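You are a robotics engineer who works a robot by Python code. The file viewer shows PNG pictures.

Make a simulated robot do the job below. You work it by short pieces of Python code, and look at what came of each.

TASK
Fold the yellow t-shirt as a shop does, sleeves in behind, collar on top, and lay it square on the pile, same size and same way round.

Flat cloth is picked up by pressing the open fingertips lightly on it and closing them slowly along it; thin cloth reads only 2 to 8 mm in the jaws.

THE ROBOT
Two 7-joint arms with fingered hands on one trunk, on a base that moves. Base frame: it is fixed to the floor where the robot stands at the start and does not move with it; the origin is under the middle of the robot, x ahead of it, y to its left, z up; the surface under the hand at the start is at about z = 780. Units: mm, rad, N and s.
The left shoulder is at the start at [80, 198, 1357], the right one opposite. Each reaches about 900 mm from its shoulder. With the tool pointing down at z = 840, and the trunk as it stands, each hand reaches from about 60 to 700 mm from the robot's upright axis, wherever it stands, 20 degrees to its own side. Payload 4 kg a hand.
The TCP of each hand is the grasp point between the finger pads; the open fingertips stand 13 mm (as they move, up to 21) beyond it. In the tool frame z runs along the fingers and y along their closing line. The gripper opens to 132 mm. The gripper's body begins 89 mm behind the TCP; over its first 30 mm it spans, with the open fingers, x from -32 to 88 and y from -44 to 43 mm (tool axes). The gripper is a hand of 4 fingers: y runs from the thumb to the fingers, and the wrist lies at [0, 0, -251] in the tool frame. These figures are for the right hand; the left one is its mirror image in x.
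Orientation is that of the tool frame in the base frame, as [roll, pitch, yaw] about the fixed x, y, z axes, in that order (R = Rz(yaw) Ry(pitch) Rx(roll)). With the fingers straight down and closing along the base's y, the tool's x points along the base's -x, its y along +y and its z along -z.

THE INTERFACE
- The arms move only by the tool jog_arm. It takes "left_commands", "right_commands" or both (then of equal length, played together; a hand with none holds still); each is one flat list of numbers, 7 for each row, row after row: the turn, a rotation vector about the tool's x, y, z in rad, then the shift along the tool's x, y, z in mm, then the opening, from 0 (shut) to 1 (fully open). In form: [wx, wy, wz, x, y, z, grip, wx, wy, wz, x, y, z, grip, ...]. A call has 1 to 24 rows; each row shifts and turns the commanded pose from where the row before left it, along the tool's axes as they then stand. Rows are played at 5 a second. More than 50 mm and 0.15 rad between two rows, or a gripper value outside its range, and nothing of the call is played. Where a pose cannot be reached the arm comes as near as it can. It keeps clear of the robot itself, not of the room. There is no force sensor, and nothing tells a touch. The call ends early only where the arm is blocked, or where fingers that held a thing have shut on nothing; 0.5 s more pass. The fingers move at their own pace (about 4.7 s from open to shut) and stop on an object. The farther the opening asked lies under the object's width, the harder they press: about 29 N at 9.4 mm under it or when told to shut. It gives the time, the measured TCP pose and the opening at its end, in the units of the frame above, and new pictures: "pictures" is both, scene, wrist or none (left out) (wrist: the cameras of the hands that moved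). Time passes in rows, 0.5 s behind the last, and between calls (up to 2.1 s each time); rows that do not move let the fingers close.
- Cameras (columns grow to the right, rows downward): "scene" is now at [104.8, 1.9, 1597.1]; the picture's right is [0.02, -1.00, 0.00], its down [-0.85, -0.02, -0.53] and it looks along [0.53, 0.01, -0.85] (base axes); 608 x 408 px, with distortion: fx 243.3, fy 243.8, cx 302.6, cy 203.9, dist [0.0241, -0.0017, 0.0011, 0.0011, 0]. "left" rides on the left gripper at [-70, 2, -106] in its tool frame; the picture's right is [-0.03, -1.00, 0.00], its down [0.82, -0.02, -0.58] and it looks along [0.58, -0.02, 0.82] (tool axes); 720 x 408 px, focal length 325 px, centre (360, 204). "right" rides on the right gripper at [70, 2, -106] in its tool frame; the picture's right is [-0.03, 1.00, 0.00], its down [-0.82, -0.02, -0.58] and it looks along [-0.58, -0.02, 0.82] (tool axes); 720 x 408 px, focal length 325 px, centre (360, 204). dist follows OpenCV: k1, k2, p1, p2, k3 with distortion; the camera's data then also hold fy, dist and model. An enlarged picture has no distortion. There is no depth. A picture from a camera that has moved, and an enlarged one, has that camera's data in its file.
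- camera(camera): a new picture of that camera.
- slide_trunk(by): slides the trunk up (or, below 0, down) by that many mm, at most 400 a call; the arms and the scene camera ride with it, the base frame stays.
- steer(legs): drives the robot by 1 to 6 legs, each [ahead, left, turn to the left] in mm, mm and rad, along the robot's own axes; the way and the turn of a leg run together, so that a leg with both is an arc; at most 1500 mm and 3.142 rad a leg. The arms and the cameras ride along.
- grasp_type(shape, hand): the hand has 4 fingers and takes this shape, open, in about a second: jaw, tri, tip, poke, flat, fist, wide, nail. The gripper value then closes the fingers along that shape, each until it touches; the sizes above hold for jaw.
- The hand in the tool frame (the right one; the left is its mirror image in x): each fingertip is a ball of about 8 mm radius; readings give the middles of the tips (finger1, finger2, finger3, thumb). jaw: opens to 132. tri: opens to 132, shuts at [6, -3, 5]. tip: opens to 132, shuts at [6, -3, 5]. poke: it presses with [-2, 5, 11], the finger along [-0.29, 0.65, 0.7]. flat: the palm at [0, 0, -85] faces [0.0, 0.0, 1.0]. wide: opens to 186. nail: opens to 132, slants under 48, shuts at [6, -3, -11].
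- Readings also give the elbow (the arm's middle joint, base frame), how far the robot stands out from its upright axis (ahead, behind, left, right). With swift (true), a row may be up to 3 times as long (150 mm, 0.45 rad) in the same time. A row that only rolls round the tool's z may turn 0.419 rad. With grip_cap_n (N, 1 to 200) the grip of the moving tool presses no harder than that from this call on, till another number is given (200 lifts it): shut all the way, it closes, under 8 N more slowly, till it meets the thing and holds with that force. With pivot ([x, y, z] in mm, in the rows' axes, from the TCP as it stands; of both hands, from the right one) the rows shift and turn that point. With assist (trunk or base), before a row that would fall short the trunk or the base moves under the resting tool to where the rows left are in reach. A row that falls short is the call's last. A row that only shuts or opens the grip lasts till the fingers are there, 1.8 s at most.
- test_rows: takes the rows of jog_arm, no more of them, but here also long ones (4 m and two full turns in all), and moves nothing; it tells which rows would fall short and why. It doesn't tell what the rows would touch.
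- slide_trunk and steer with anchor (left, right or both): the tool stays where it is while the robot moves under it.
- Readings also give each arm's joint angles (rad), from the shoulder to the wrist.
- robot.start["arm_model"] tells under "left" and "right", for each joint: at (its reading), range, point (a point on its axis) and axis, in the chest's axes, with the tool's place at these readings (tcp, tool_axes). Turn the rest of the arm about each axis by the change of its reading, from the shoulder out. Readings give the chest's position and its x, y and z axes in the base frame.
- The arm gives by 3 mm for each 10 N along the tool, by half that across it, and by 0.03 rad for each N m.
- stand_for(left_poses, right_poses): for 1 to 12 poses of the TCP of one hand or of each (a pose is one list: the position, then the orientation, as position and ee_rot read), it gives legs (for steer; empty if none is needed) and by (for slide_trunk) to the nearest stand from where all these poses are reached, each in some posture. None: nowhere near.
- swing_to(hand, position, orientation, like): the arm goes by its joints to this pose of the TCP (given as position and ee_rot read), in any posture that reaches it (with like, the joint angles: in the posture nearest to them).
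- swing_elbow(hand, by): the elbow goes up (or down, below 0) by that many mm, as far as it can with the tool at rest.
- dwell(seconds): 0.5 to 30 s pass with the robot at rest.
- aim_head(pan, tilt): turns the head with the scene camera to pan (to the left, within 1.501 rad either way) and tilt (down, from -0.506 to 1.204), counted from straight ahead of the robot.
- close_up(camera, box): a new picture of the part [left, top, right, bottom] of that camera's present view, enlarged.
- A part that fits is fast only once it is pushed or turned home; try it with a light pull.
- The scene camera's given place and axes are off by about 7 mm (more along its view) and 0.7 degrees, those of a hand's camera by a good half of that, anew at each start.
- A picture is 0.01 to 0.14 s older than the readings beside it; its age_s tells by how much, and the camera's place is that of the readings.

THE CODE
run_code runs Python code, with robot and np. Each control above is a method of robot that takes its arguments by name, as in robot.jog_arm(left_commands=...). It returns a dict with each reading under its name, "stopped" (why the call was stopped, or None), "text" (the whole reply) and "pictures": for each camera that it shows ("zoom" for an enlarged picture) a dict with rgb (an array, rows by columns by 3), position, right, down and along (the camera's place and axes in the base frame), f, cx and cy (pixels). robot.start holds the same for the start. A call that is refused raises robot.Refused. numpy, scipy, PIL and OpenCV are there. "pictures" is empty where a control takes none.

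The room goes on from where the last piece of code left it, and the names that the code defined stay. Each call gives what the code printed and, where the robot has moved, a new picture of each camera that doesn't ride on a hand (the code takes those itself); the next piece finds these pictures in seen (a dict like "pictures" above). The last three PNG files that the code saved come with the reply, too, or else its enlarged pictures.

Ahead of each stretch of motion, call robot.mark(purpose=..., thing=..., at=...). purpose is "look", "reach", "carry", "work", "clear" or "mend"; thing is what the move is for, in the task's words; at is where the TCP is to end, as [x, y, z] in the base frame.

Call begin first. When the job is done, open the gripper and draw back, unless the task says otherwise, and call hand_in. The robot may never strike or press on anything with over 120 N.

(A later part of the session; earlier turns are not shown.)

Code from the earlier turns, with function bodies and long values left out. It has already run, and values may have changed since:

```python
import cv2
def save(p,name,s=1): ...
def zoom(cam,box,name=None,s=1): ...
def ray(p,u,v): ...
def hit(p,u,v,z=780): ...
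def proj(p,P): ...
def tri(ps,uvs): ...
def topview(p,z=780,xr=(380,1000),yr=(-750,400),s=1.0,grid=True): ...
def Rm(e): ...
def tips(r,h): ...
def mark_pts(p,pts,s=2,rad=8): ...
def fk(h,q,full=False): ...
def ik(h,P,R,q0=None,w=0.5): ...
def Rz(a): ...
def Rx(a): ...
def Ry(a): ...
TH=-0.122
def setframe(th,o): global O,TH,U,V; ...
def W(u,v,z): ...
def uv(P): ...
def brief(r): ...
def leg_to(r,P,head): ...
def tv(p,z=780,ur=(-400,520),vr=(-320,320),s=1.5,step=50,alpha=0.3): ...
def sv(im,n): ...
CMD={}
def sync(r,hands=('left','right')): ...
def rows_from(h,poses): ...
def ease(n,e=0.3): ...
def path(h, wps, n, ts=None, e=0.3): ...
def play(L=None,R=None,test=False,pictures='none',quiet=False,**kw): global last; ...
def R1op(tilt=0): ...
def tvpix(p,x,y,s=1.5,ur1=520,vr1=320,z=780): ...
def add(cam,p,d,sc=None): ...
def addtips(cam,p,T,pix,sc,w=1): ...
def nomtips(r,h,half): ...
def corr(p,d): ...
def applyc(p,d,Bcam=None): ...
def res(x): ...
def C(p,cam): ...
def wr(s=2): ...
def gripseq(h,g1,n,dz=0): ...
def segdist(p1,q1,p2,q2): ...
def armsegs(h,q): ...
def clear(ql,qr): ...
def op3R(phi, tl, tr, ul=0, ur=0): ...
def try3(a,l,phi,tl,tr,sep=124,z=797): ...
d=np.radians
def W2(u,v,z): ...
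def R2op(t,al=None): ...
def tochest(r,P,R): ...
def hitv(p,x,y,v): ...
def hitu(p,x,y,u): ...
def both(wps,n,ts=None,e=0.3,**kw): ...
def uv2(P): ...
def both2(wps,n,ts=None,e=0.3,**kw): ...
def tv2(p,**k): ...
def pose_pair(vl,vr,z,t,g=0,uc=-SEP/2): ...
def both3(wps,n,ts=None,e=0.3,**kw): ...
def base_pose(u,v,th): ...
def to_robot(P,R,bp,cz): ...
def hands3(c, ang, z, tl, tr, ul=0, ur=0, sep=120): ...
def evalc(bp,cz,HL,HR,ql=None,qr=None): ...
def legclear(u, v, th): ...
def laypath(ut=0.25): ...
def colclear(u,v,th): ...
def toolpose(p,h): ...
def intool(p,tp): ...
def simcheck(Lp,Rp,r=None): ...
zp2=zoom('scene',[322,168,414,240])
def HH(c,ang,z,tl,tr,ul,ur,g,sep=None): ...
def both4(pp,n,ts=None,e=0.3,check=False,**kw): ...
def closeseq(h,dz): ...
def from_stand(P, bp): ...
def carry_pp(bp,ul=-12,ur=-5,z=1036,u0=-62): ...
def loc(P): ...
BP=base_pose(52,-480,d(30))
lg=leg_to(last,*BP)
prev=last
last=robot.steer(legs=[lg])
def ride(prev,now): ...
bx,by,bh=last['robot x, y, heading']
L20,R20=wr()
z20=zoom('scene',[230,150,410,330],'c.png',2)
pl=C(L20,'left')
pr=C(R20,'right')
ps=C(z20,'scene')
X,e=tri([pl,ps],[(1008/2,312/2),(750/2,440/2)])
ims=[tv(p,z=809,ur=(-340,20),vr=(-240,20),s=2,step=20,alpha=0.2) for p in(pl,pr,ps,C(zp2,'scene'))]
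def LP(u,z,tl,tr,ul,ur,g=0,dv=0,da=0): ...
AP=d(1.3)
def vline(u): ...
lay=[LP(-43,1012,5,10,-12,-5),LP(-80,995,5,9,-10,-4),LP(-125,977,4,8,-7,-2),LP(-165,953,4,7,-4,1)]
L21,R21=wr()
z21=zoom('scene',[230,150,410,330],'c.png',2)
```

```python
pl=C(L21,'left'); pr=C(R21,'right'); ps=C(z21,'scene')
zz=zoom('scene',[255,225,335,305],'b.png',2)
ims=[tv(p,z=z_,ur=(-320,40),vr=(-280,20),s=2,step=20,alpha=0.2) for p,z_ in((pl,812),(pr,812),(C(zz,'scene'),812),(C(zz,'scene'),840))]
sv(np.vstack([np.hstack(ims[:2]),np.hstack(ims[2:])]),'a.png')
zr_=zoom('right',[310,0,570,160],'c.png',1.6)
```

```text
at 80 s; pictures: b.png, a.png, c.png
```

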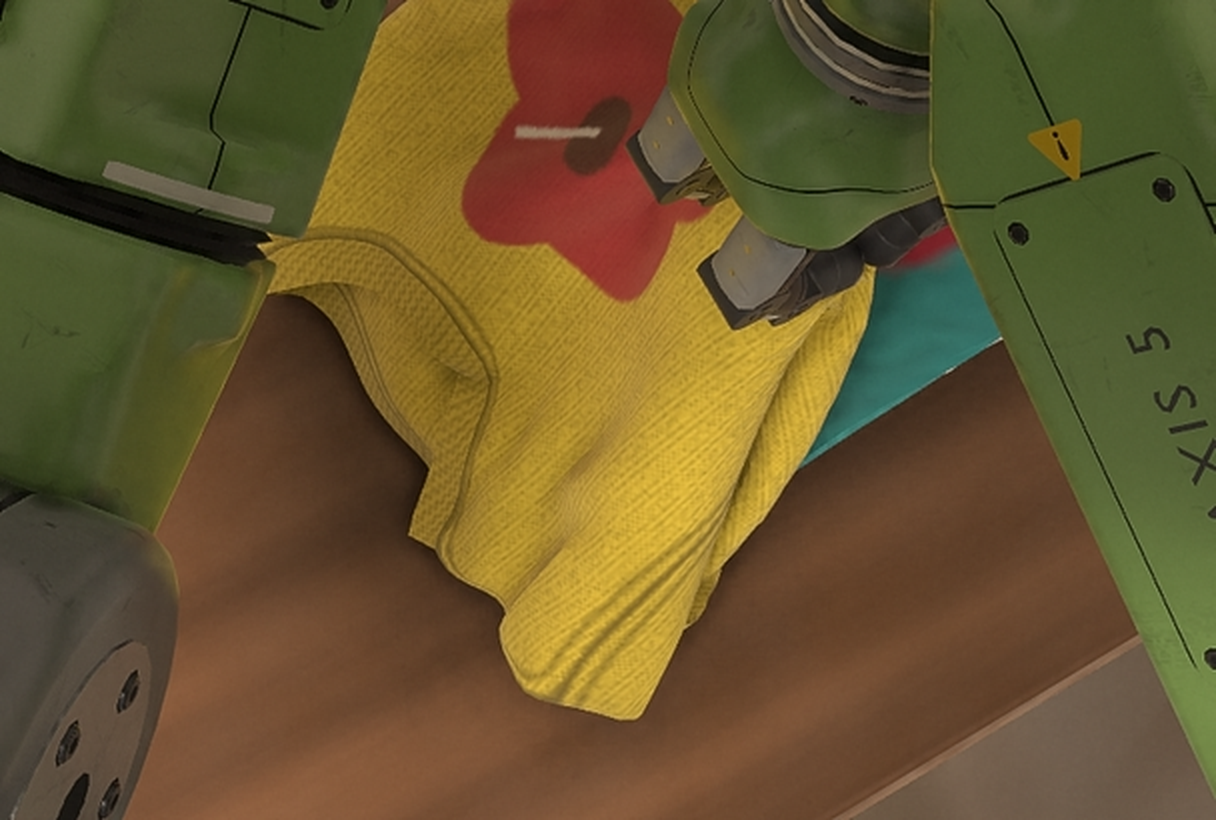

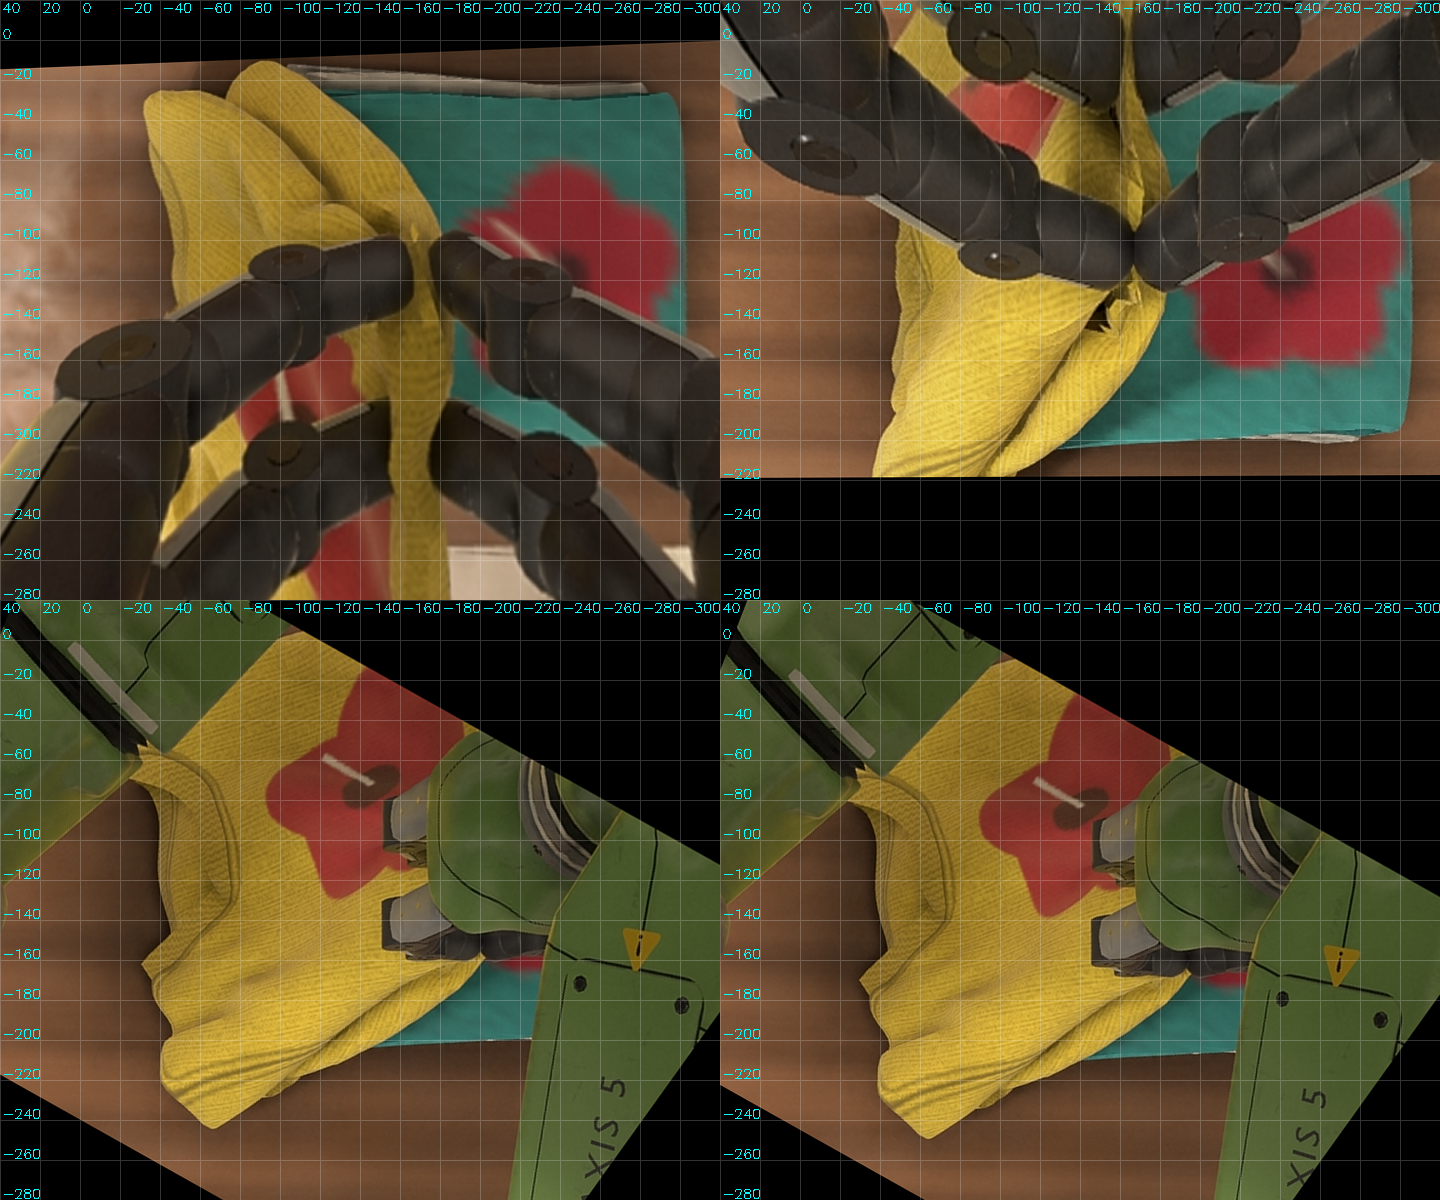

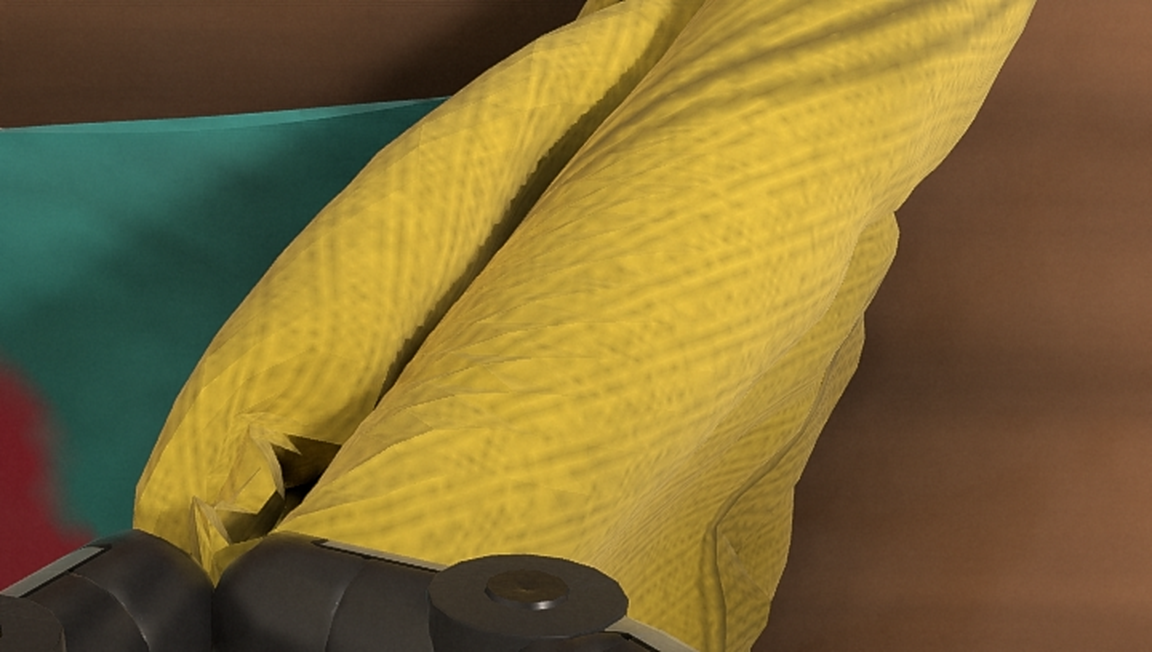

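```python
sync(last)
lay=[LP(-210,915,4,7,0,4),LP(-250,875,3,6,4,8),LP(-280,842,3,6,8,12)]
robot.mark(purpose='carry',thing='yellow t-shirt',at=lay[-1][0][0].tolist())
r=both4(lay,14,e=0.25)
L22,R22=wr()
z22=zoom('scene',[255,190,375,300])
sv(np.hstack([cv2.resize(z22['rgb'],None,fx=1.5,fy=1.5,interpolation=cv2.INTER_CUBIC)[:600],tv(C(z22,'scene'),z=822,ur=(-340,-20),vr=(-280,20),s=2,step=20,alpha=0.2)]),'c.png')
```

```text
t 83.3 stopped None base [218.3, -77.3, -0.643] chest [220.1, -78.1, 1364.3]
  left uvz [-278.57  -52.28  842.5 ] rot [2.998, -0.049, 3.053] open 12.0 q [-0.538, 0.733, 0.213, 0.482, 2.499, 1.92, -1.096]
  right uvz [-281.26 -171.23  842.9 ] rot [2.929, 0.106, 3.021] open 9.7 q [-0.019, -0.333, 0.801, 1.272, 2.623, 2.173, 0.332]
  err left [-0.3   0.12  0.5 ] [-4. -2. -4.]
  err right [-0.28  0.12  0.9 ] [-2. -3. -1.]
model clearance 133.49343489508436
at 83 s; pictures: scene, a.png, b.png, c.png
```

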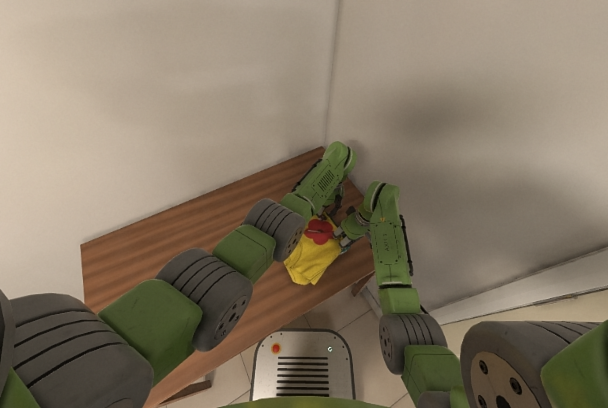

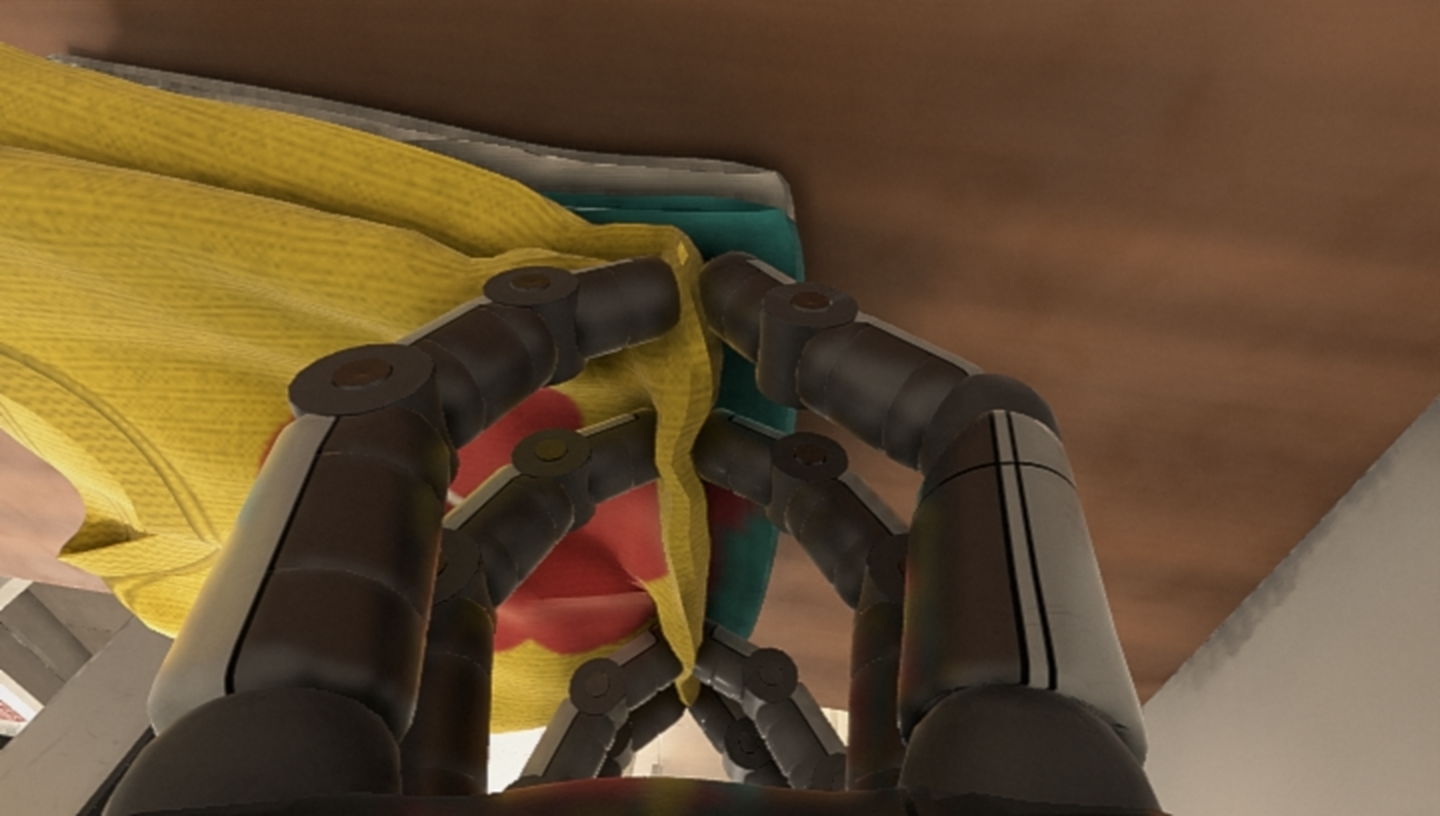

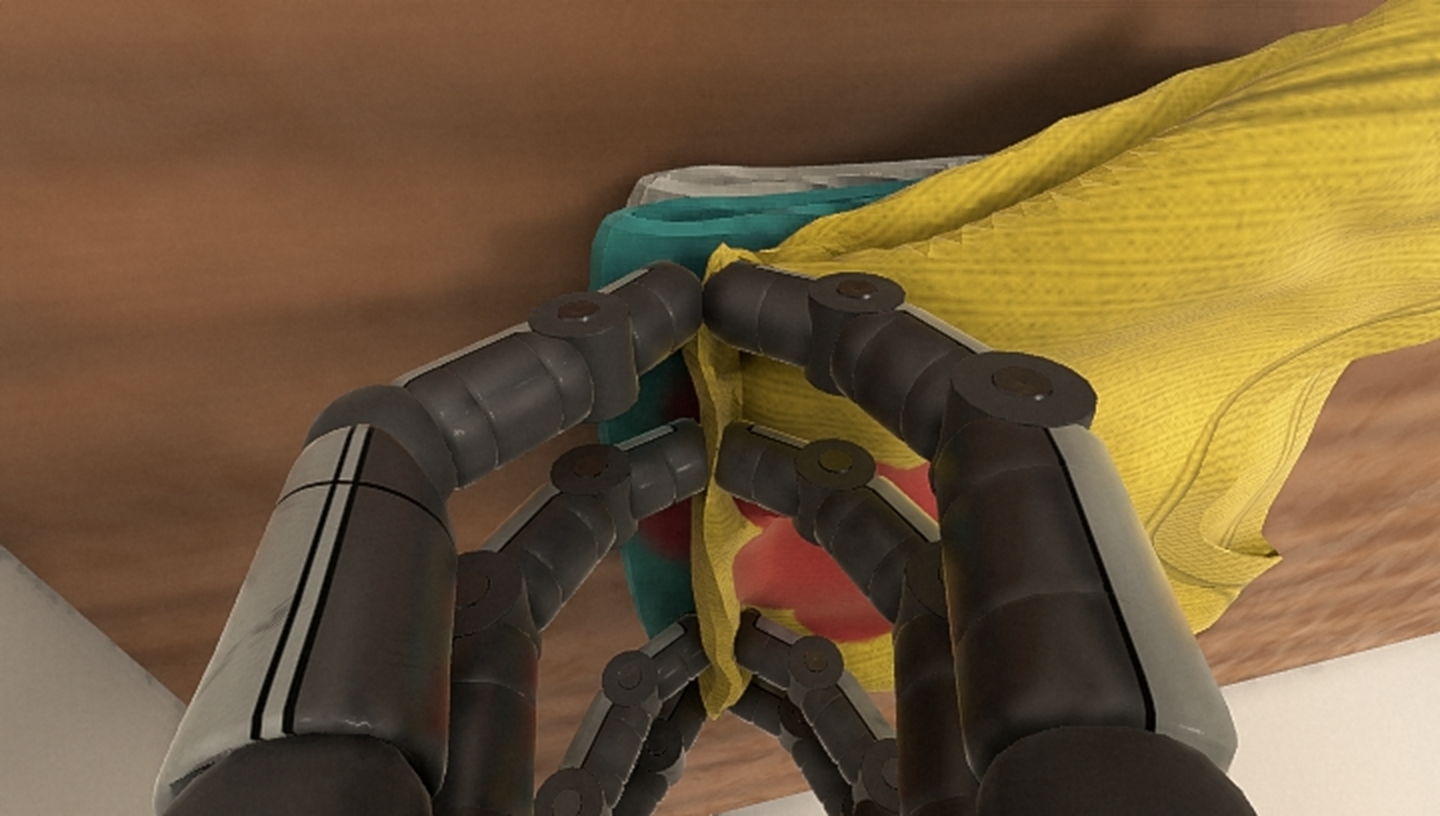

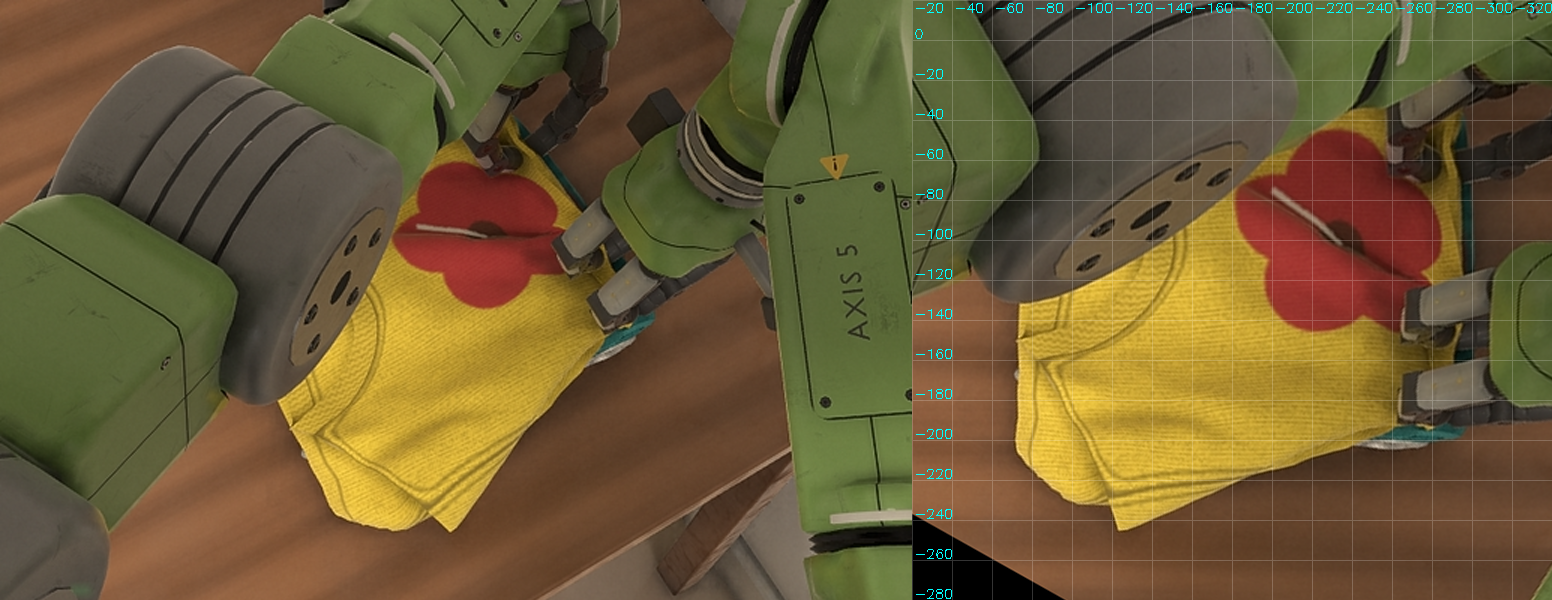

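```python
pl=C(L22,'left'); pr=C(R22,'right')
zq=zoom('scene',[275,235,335,295],'b.png',2)
sv(np.hstack([tv(pl,z=818,ur=(-340,-20),vr=(-280,20),s=2,step=20,alpha=0.2),tv(pr,z=818,ur=(-340,-20),vr=(-280,20),s=2,step=20,alpha=0.2)]),'a.png')
for u,v,th,al in [(285,-548,27,12),(290,-540,32,10),(280,-535,30,12)]:
    bp=base_pose(u,v,d(th)); Ua=Rz(d(al))@U
    bxy=np.array([bx,by,0]); rel=Rz(-bh)@(W(-40,-116,0)-bxy); c0=bp[0]+Rz(bp[1])@rel
    s=f'leg {legclear(u,v,d(th)):.0f} start {uv(c0)[:2]} end {uv(c0-Ua*225)[:2]}'; ql=qr=None
    for du_,z,ul,ur in[(0,1036,-12,-5),(-90,945,-7,-2),(-225,805,8,12),(-255,815,4,8)]:
        ql,qr,el,er,cl,re=evalc(bp,1360,*hands3(c0+Ua*du_,TH+d(al),z,d(4),d(7),d(ul),d(ur)),ql,qr); s+=f' | reach {re:.0f} err {max(el,er):.0f} clear {cl:.0f}'
    print(u,v,th,al,s)
```

```text
285 -548 27 12 leg 55 start [ 212.32 -176.22] end [  -7.76 -129.44] | reach 320 err 0 clear 129 | reach 424 err 0 clear 137 | reach 640 err 0 clear 137 | reach 645 err 0 clear 137
290 -540 32 10 leg 58 start [ 185.2  -175.97] end [ -36.38 -136.9 ] | reach 315 err 0 clear 134 | reach 423 err 0 clear 137 | reach 642 err 0 clear 137 | reach 647 err 0 clear 137
280 -535 30 12 leg 60 start [ 187.97 -167.54] end [ -32.12 -120.76] | reach 315 err 0 clear 134 | reach 423 err 0 clear 137 | reach 642 err 0 clear 137 | reach 647 err 0 clear 137
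at 83 s; pictures: b.png, a.png
```

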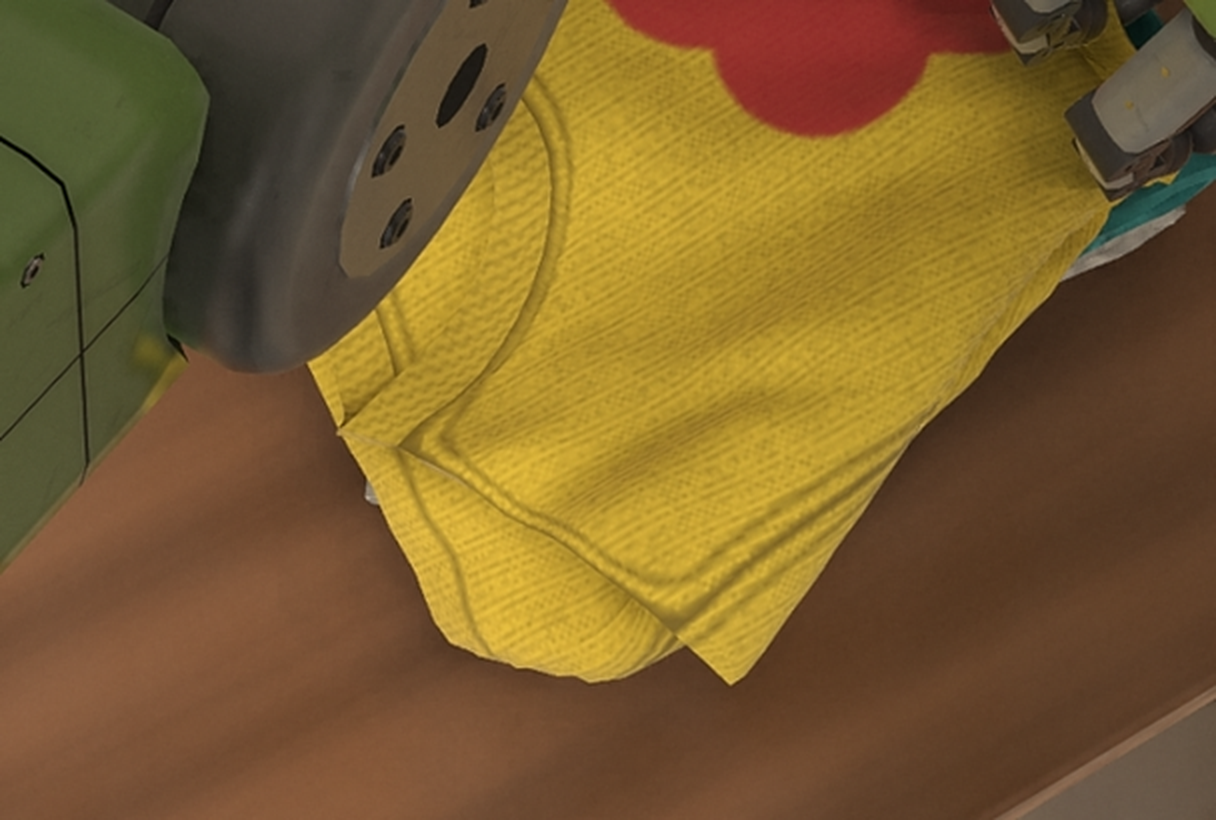

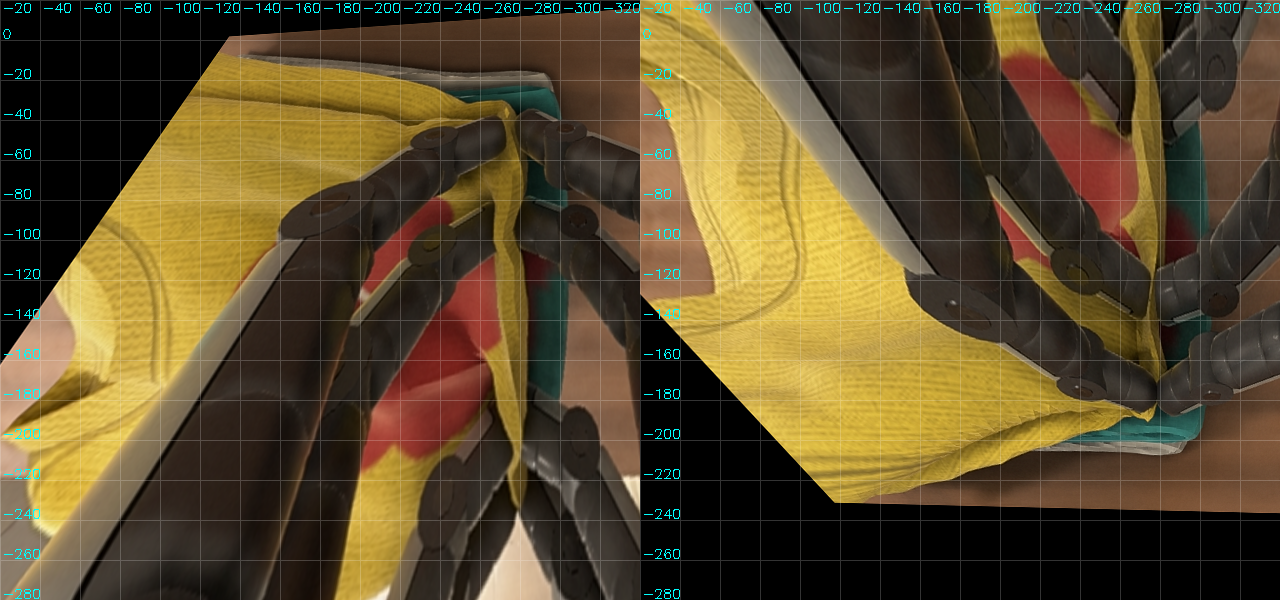

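```python
up=[LP(-240,885,3,6,4,8),LP(-165,955,4,7,-4,1),LP(-90,1012,5,9,-10,-4),LP(-42,1036,5,10,-12,-5)]
t=both4(up,22,e=0.2,check=True)
if 'every row is in reach' in t['text']:
    robot.mark(purpose='mend',thing='yellow t-shirt',at=up[-1][0][0].tolist())
    r=both4(up,22,e=0.2)
    BP=base_pose(292,-552,d(27)); lg=leg_to(last,*BP); print(lg,legclear(292,-552,d(27)))
    robot.mark(purpose='mend',thing='yellow t-shirt',at=W(225,-122,1036).tolist())
    prev=last; last=robot.steer(legs=[lg]); brief(last); ride(prev,last)
    bx,by,bh=last['robot x, y, heading']; print(uv([bx,by,0]),np.degrees(TH-bh))
    L23,R23=wr()
```

```text
clear [133. 133. 133. 133. 133. 134. 134. 135. 135. 136. 136. 137. 138. 138. 137. 136. 134. 132. 129. 127. 125. 124.] max ik err 0.0 [-0.02 -0.72  1.61  1.19  2.18  2.77 -2.1 ] [-0.96 -0.63  1.46  1.33  1.78  2.76  0.7 ]
max step [ 0.02  0.01  0.    1.45 13.53 11.61  0.  ]
sep 118.99999999999991 119.00000000000014
every row is in reach
left fingertips at the last pose, as now bent (base frame): [[648.0, -217.0, 1032.0], [613.0, -210.0, 1034.0], [611.0, -227.0, 1038.0], [648.0, -232.0, 1034.0]]
right fingertips at the last pose, as now bent (base frame): [[494.0, -202.0, 1031.0], [530.0, -206.0, 1038.0], [529.0, -217.0, 1038.0], [492.0, -216.0, 1031.0]]
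t 88.4 stopped None base [218.3, -77.3, -0.643] chest [220.4, -76.7, 1365.5]
  left uvz [ -40.89  -57.14 1036.1 ] rot [-2.937, -0.082, 3.03] open 11.8 q [-0.031, -0.716, 1.604, 1.204, 2.168, 2.775, -2.094]
  right uvz [ -43.67 -176.79 1036.8 ] rot [-3.058, 0.176, 3.056] open 6.3 q [-0.96, -0.611, 1.417, 1.379, 1.731, 2.806, 0.644]
  err left [ 0.2  -0.27  0.1 ] [-5. -4. -5.]
  err right [-0.49 -0.27  0.8 ] [-5. -2.  2.]
model clearance 125.12806201585312
[-174.64799167909297, 179.21905718066736, 0.04976110196153105] 51.39600489588918
t 91.0 stopped None base [184.9, 171.7, -0.592] chest [183.0, 170.8, 1365.5]
  left uvz [ 223.15 -119.74 1036.6 ] rot [-2.936, -0.082, 3.084] open 11.8 q [-0.033, -0.716, 1.606, 1.204, 2.168, 2.775, -2.094]
  right uvz [ 213.86 -239.09 1037.2 ] rot [-3.054, 0.176, 3.112] open 6.3 q [-0.962, -0.628, 1.443, 1.358, 1.765, 2.772, 0.679]
left [-3.16 -0.76  0.6 ]
right [-3.9 -1.2  1.2]
[ 294.36 -547.18    0.  ] 26.92901637114869
at 92 s; pictures: scene, a.png, b.png
```

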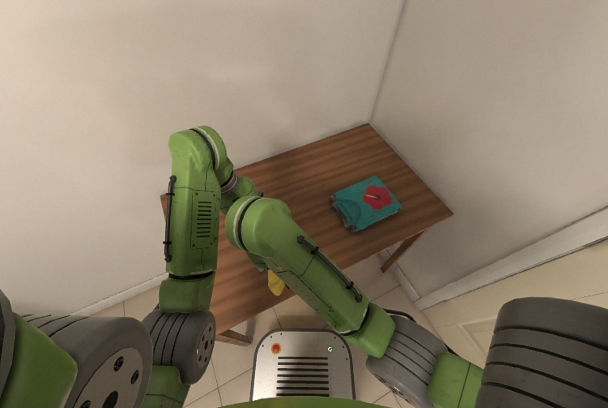

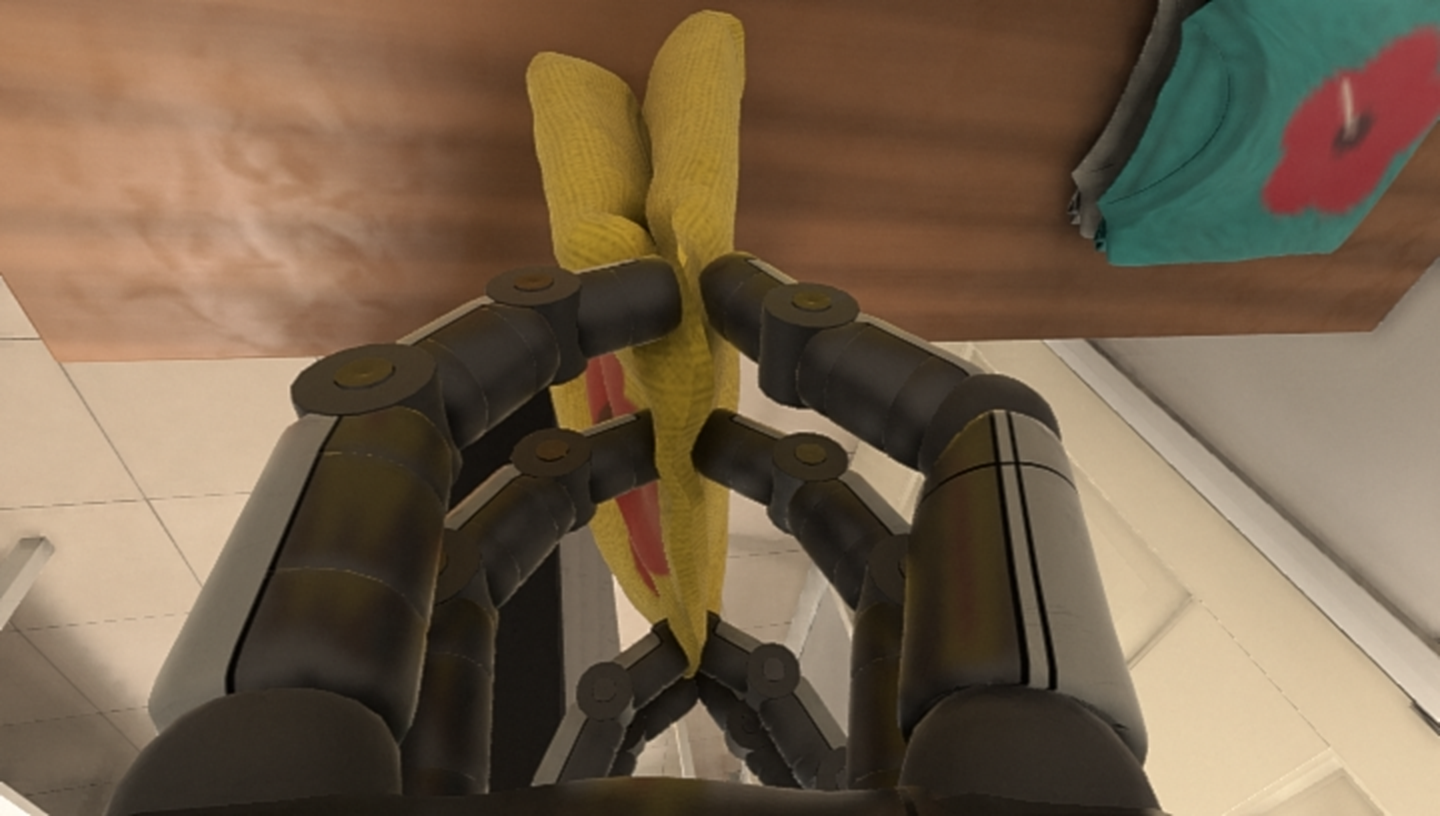

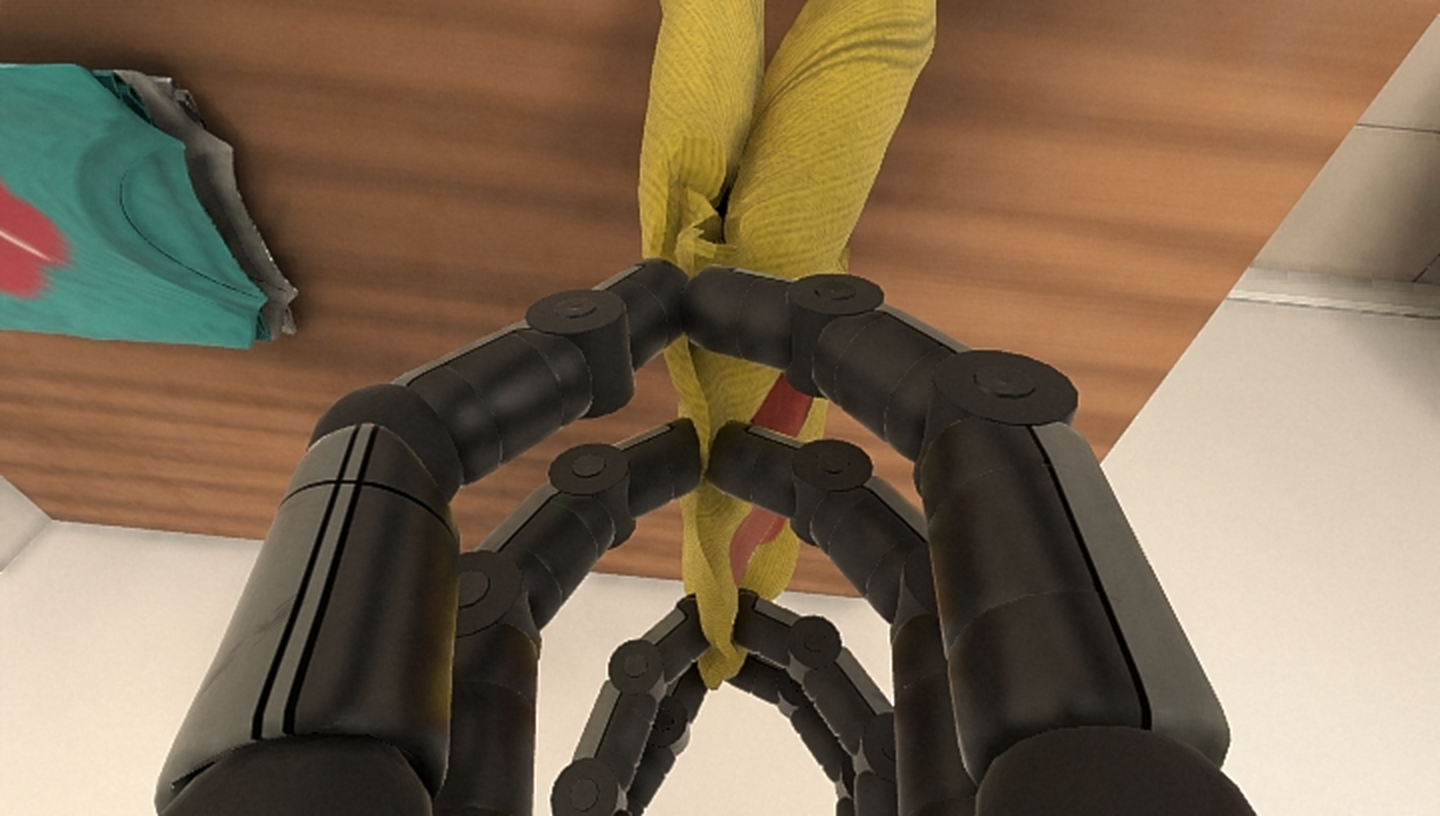

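```python
sync(last)
c0=(CMD['left'][0]+CMD['right'][0])/2; c0[2]=0; A5=d(5); U5=Rz(A5)@U; V5=Rz(A5)@V
def TP(du_,z,tl,tr,ul,ur,g=0): return HH(c0+U5*du_,TH+A5,z,d(tl),d(tr),d(ul),d(ur),g)
lay=[TP(-6,988,5,10,-12,-5),TP(-42,966,5,9,-10,-4),TP(-87,947,4,8,-7,-2),TP(-130,920,4,7,-4,1),TP(-175,878,3,7,0,4),TP(-205,840,3,6,3,8),TP(-226,804,2,6,6,12)]
t=both4(lay,24,e=0.15,check=True)
if 'every row is in reach' in t['text']:
    robot.mark(purpose='mend',thing='yellow t-shirt',at=lay[-1][0][0].tolist())
    r=both4(lay,24,e=0.15)
    L24,R24=wr()
    z24=zoom('scene',[255,190,375,300],'c.png',2)
```

```text
clear [124. 125. 126. 127. 128. 131. 134. 135. 137. 137. 137. 137. 136. 136. 136. 135. 135. 134. 134. 133. 133. 132. 132. 132.] max ik err 0.0 [-0.52  0.69  0.18  0.48  2.58  1.75 -1.03] [-0.05 -0.27  0.66  1.26  2.7   2.03  0.42]
max step [ 0.03  0.01  0.    2.55 15.59 14.95  0.  ]
sep 118.89759781716369 119.6860994415459
every row is in reach
left fingertips at the last pose, as now bent (base frame): [[611.0, -172.0, 802.0], [575.0, -169.0, 803.0], [574.0, -185.0, 800.0], [611.0, -187.0, 799.0]]
right fingertips at the last pose, as now bent (base frame): [[456.0, -170.0, 802.0], [492.0, -169.0, 804.0], [491.0, -181.0, 800.0], [456.0, -181.0, 794.0]]
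t 100.0 stopped None base [184.9, 171.6, -0.592] chest [183.8, 166.0, 1361.7]
  left uvz [  -4.24 -100.02  803.4 ] rot [3.035, -0.037, 3.11] open 11.8 q [-0.522, 0.654, 0.248, 0.461, 2.573, 1.775, -1.037]
  right uvz [ -13.99 -219.02  803.2 ] rot [2.93, 0.105, 3.084] open 6.3 q [-0.052, -0.3, 0.702, 1.248, 2.7, 2.026, 0.419]
  err left [ 0.08 -2.82 -0.6 ] [-2.  2.  1.]
  err right [-0.29 -2.15 -0.8 ] [-1. -3.  0.]
model clearance 132.1338394748108
at 100 s; pictures: scene, a.png, b.png, c.png
```

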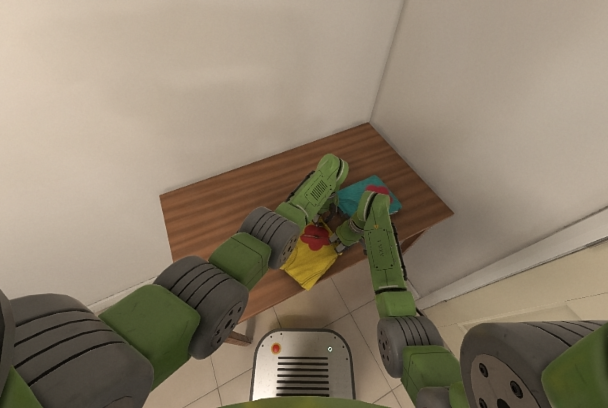

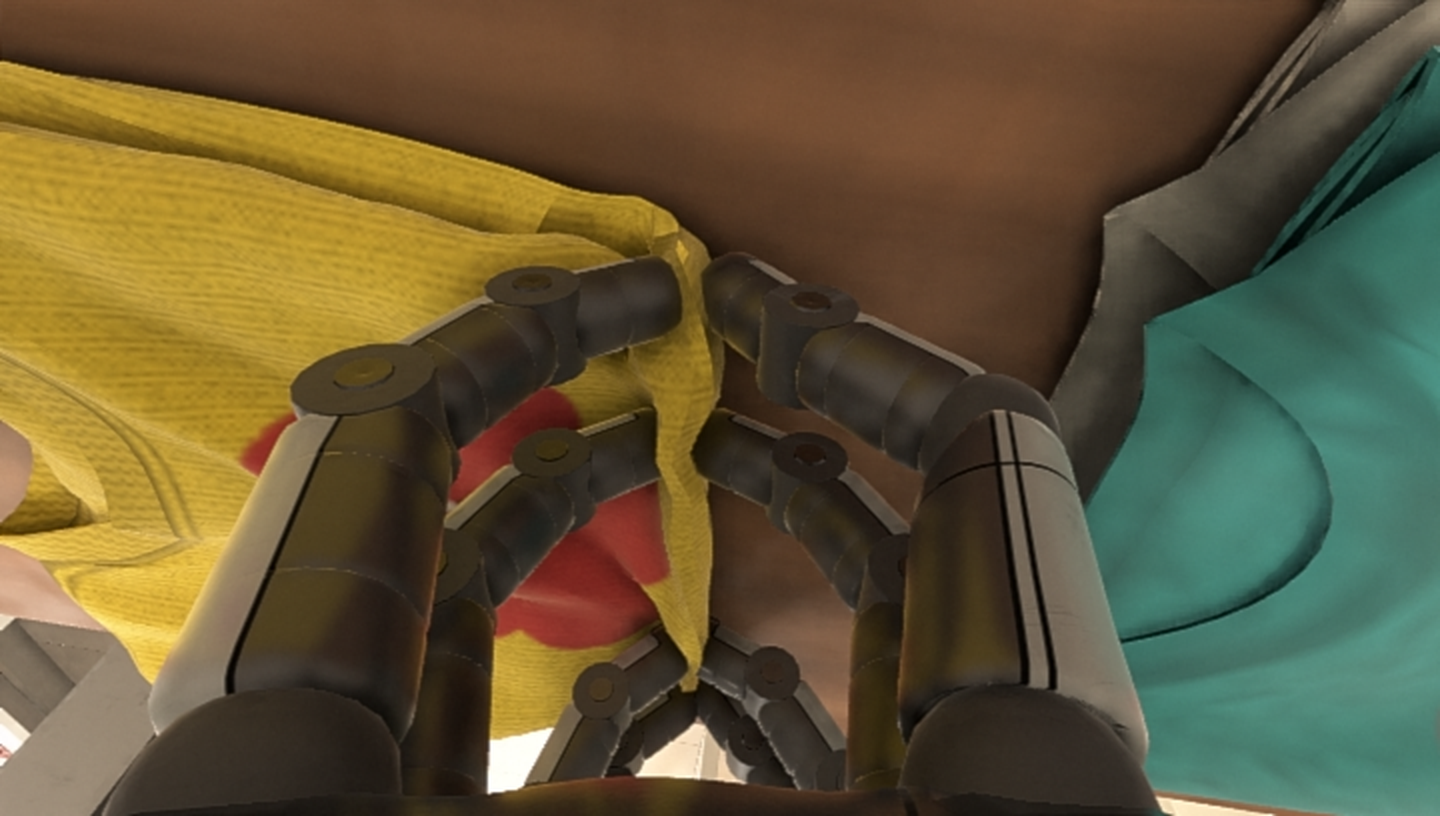

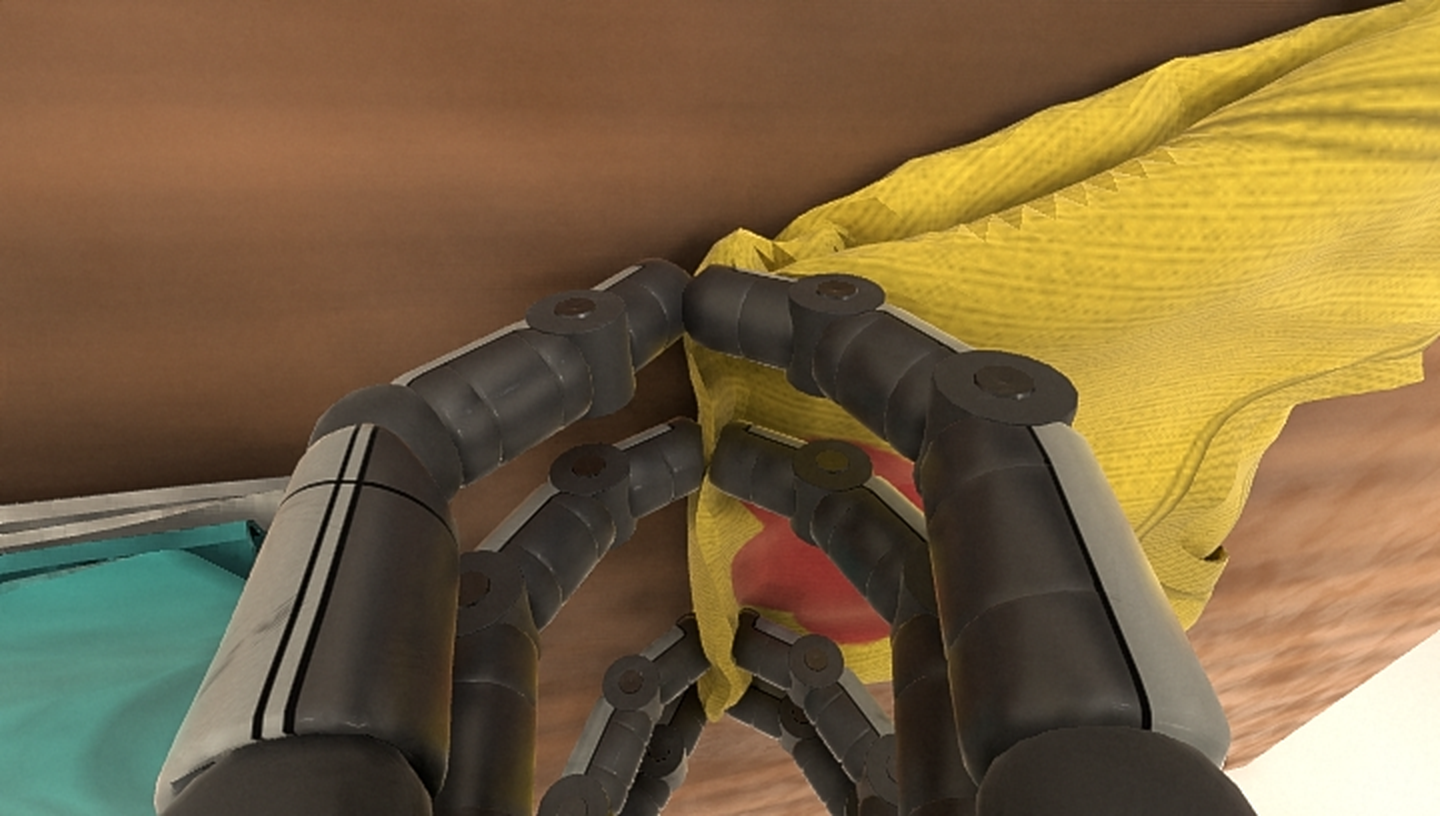

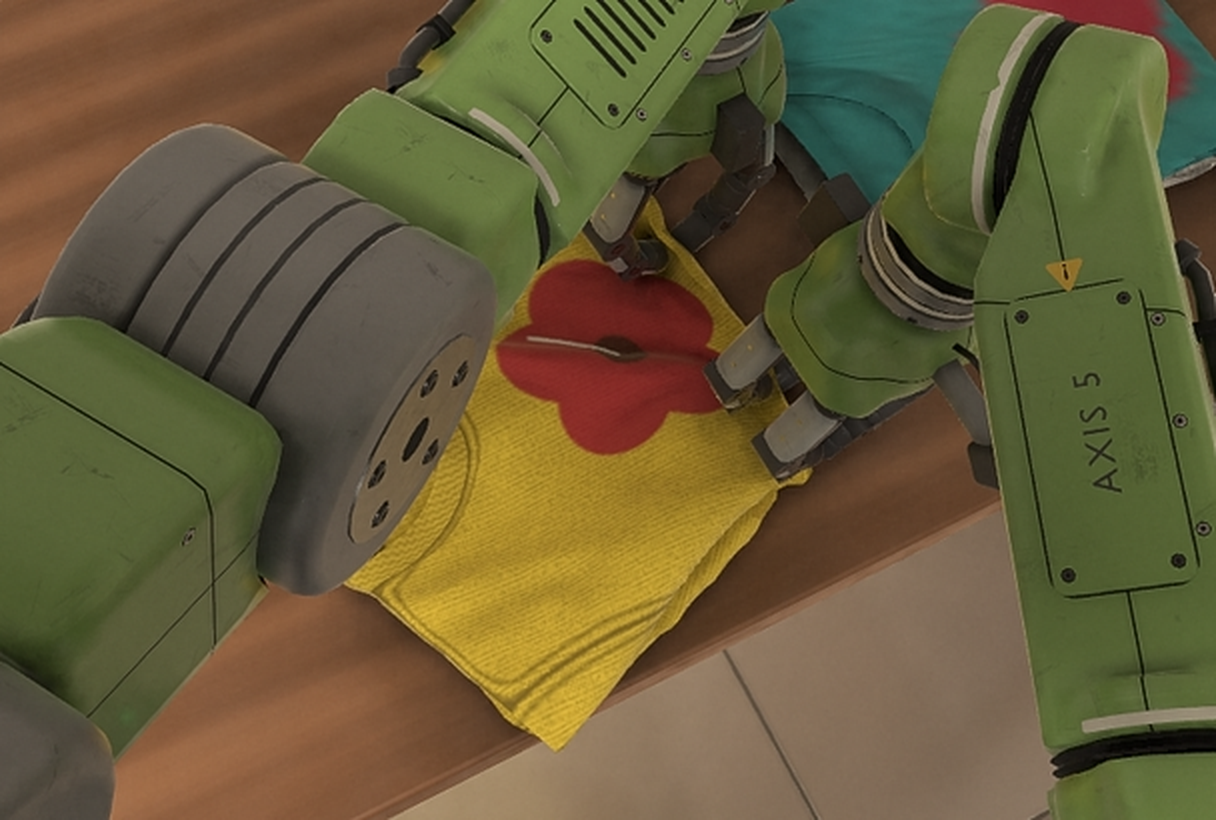

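```python
sync(last)
c0=(CMD['left'][0]+CMD['right'][0])/2; c0[2]=0
g1=34/132
def TP2(du_,z,tl,tr,ul,ur,g,sep): return HH(c0+U5*du_,TH+A5,z,d(tl),d(tr),d(ul),d(ur),g,sep)
rel=[TP2(-13,804,2,6,5,10,g1,119),TP2(-24,812,2,6,3,7,g1,119),TP2(-24,850,2,6,0,4,44/132,122),TP2(-10,890,1,4,0,2,60/132,140)]
t=both4(rel,16,ts=[0,0.4,0.58,0.8,1],e=0.1,check=True)
if 'every row is in reach' in t['text']:
    robot.mark(purpose='clear',thing='yellow t-shirt',at=rel[-1][0][0].tolist())
    r=both4(rel,16,ts=[0,0.4,0.58,0.8,1],e=0.1)
    L25,R25=wr()
    z25=zoom('scene',[255,190,375,300],'c.png',2)
```

```text
clear [132. 132. 132. 132. 132. 132. 132. 131. 132. 132. 133. 134. 135. 139. 144. 144.] max ik err 0.0 [-0.5   0.41  0.59  0.66  2.46  2.06 -1.21] [-0.14 -0.46  0.97  1.37  2.35  2.31  0.32]
max step [ 0.02  0.01  0.    3.37  6.89 13.78  0.45]
sep 118.90496816302375 139.99999999999991
every row is in reach
left fingertips at the last pose, as now bent (base frame): [[621.0, -182.0, 888.0], [585.0, -178.0, 888.0], [584.0, -195.0, 887.0], [621.0, -198.0, 887.0]]
right fingertips at the last pose, as now bent (base frame): [[445.0, -181.0, 888.0], [481.0, -179.0, 889.0], [481.0, -191.0, 888.0], [445.0, -193.0, 883.0]]
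t 103.6 stopped None base [184.9, 171.6, -0.592] chest [183.8, 166.3, 1361.7]
  left uvz [-11.48 -89.26 889.4 ] rot [3.138, -0.016, 3.107] open 59.0 q [-0.499, 0.405, 0.599, 0.667, 2.454, 2.068, -1.211]
  right uvz [ -25.12 -227.63  889.5 ] rot [3.101, 0.07, 3.105] open 59.0 q [-0.133, -0.449, 0.955, 1.379, 2.353, 2.321, 0.309]
  err left [-0.16  1.52 -0.6 ] [-4. -1. -0.]
  err right [ 0.76 -0.04 -0.5 ] [-6. -0. -1.]
model clearance 144.43379559685
at 104 s; pictures: scene, a.png, b.png, c.png
```

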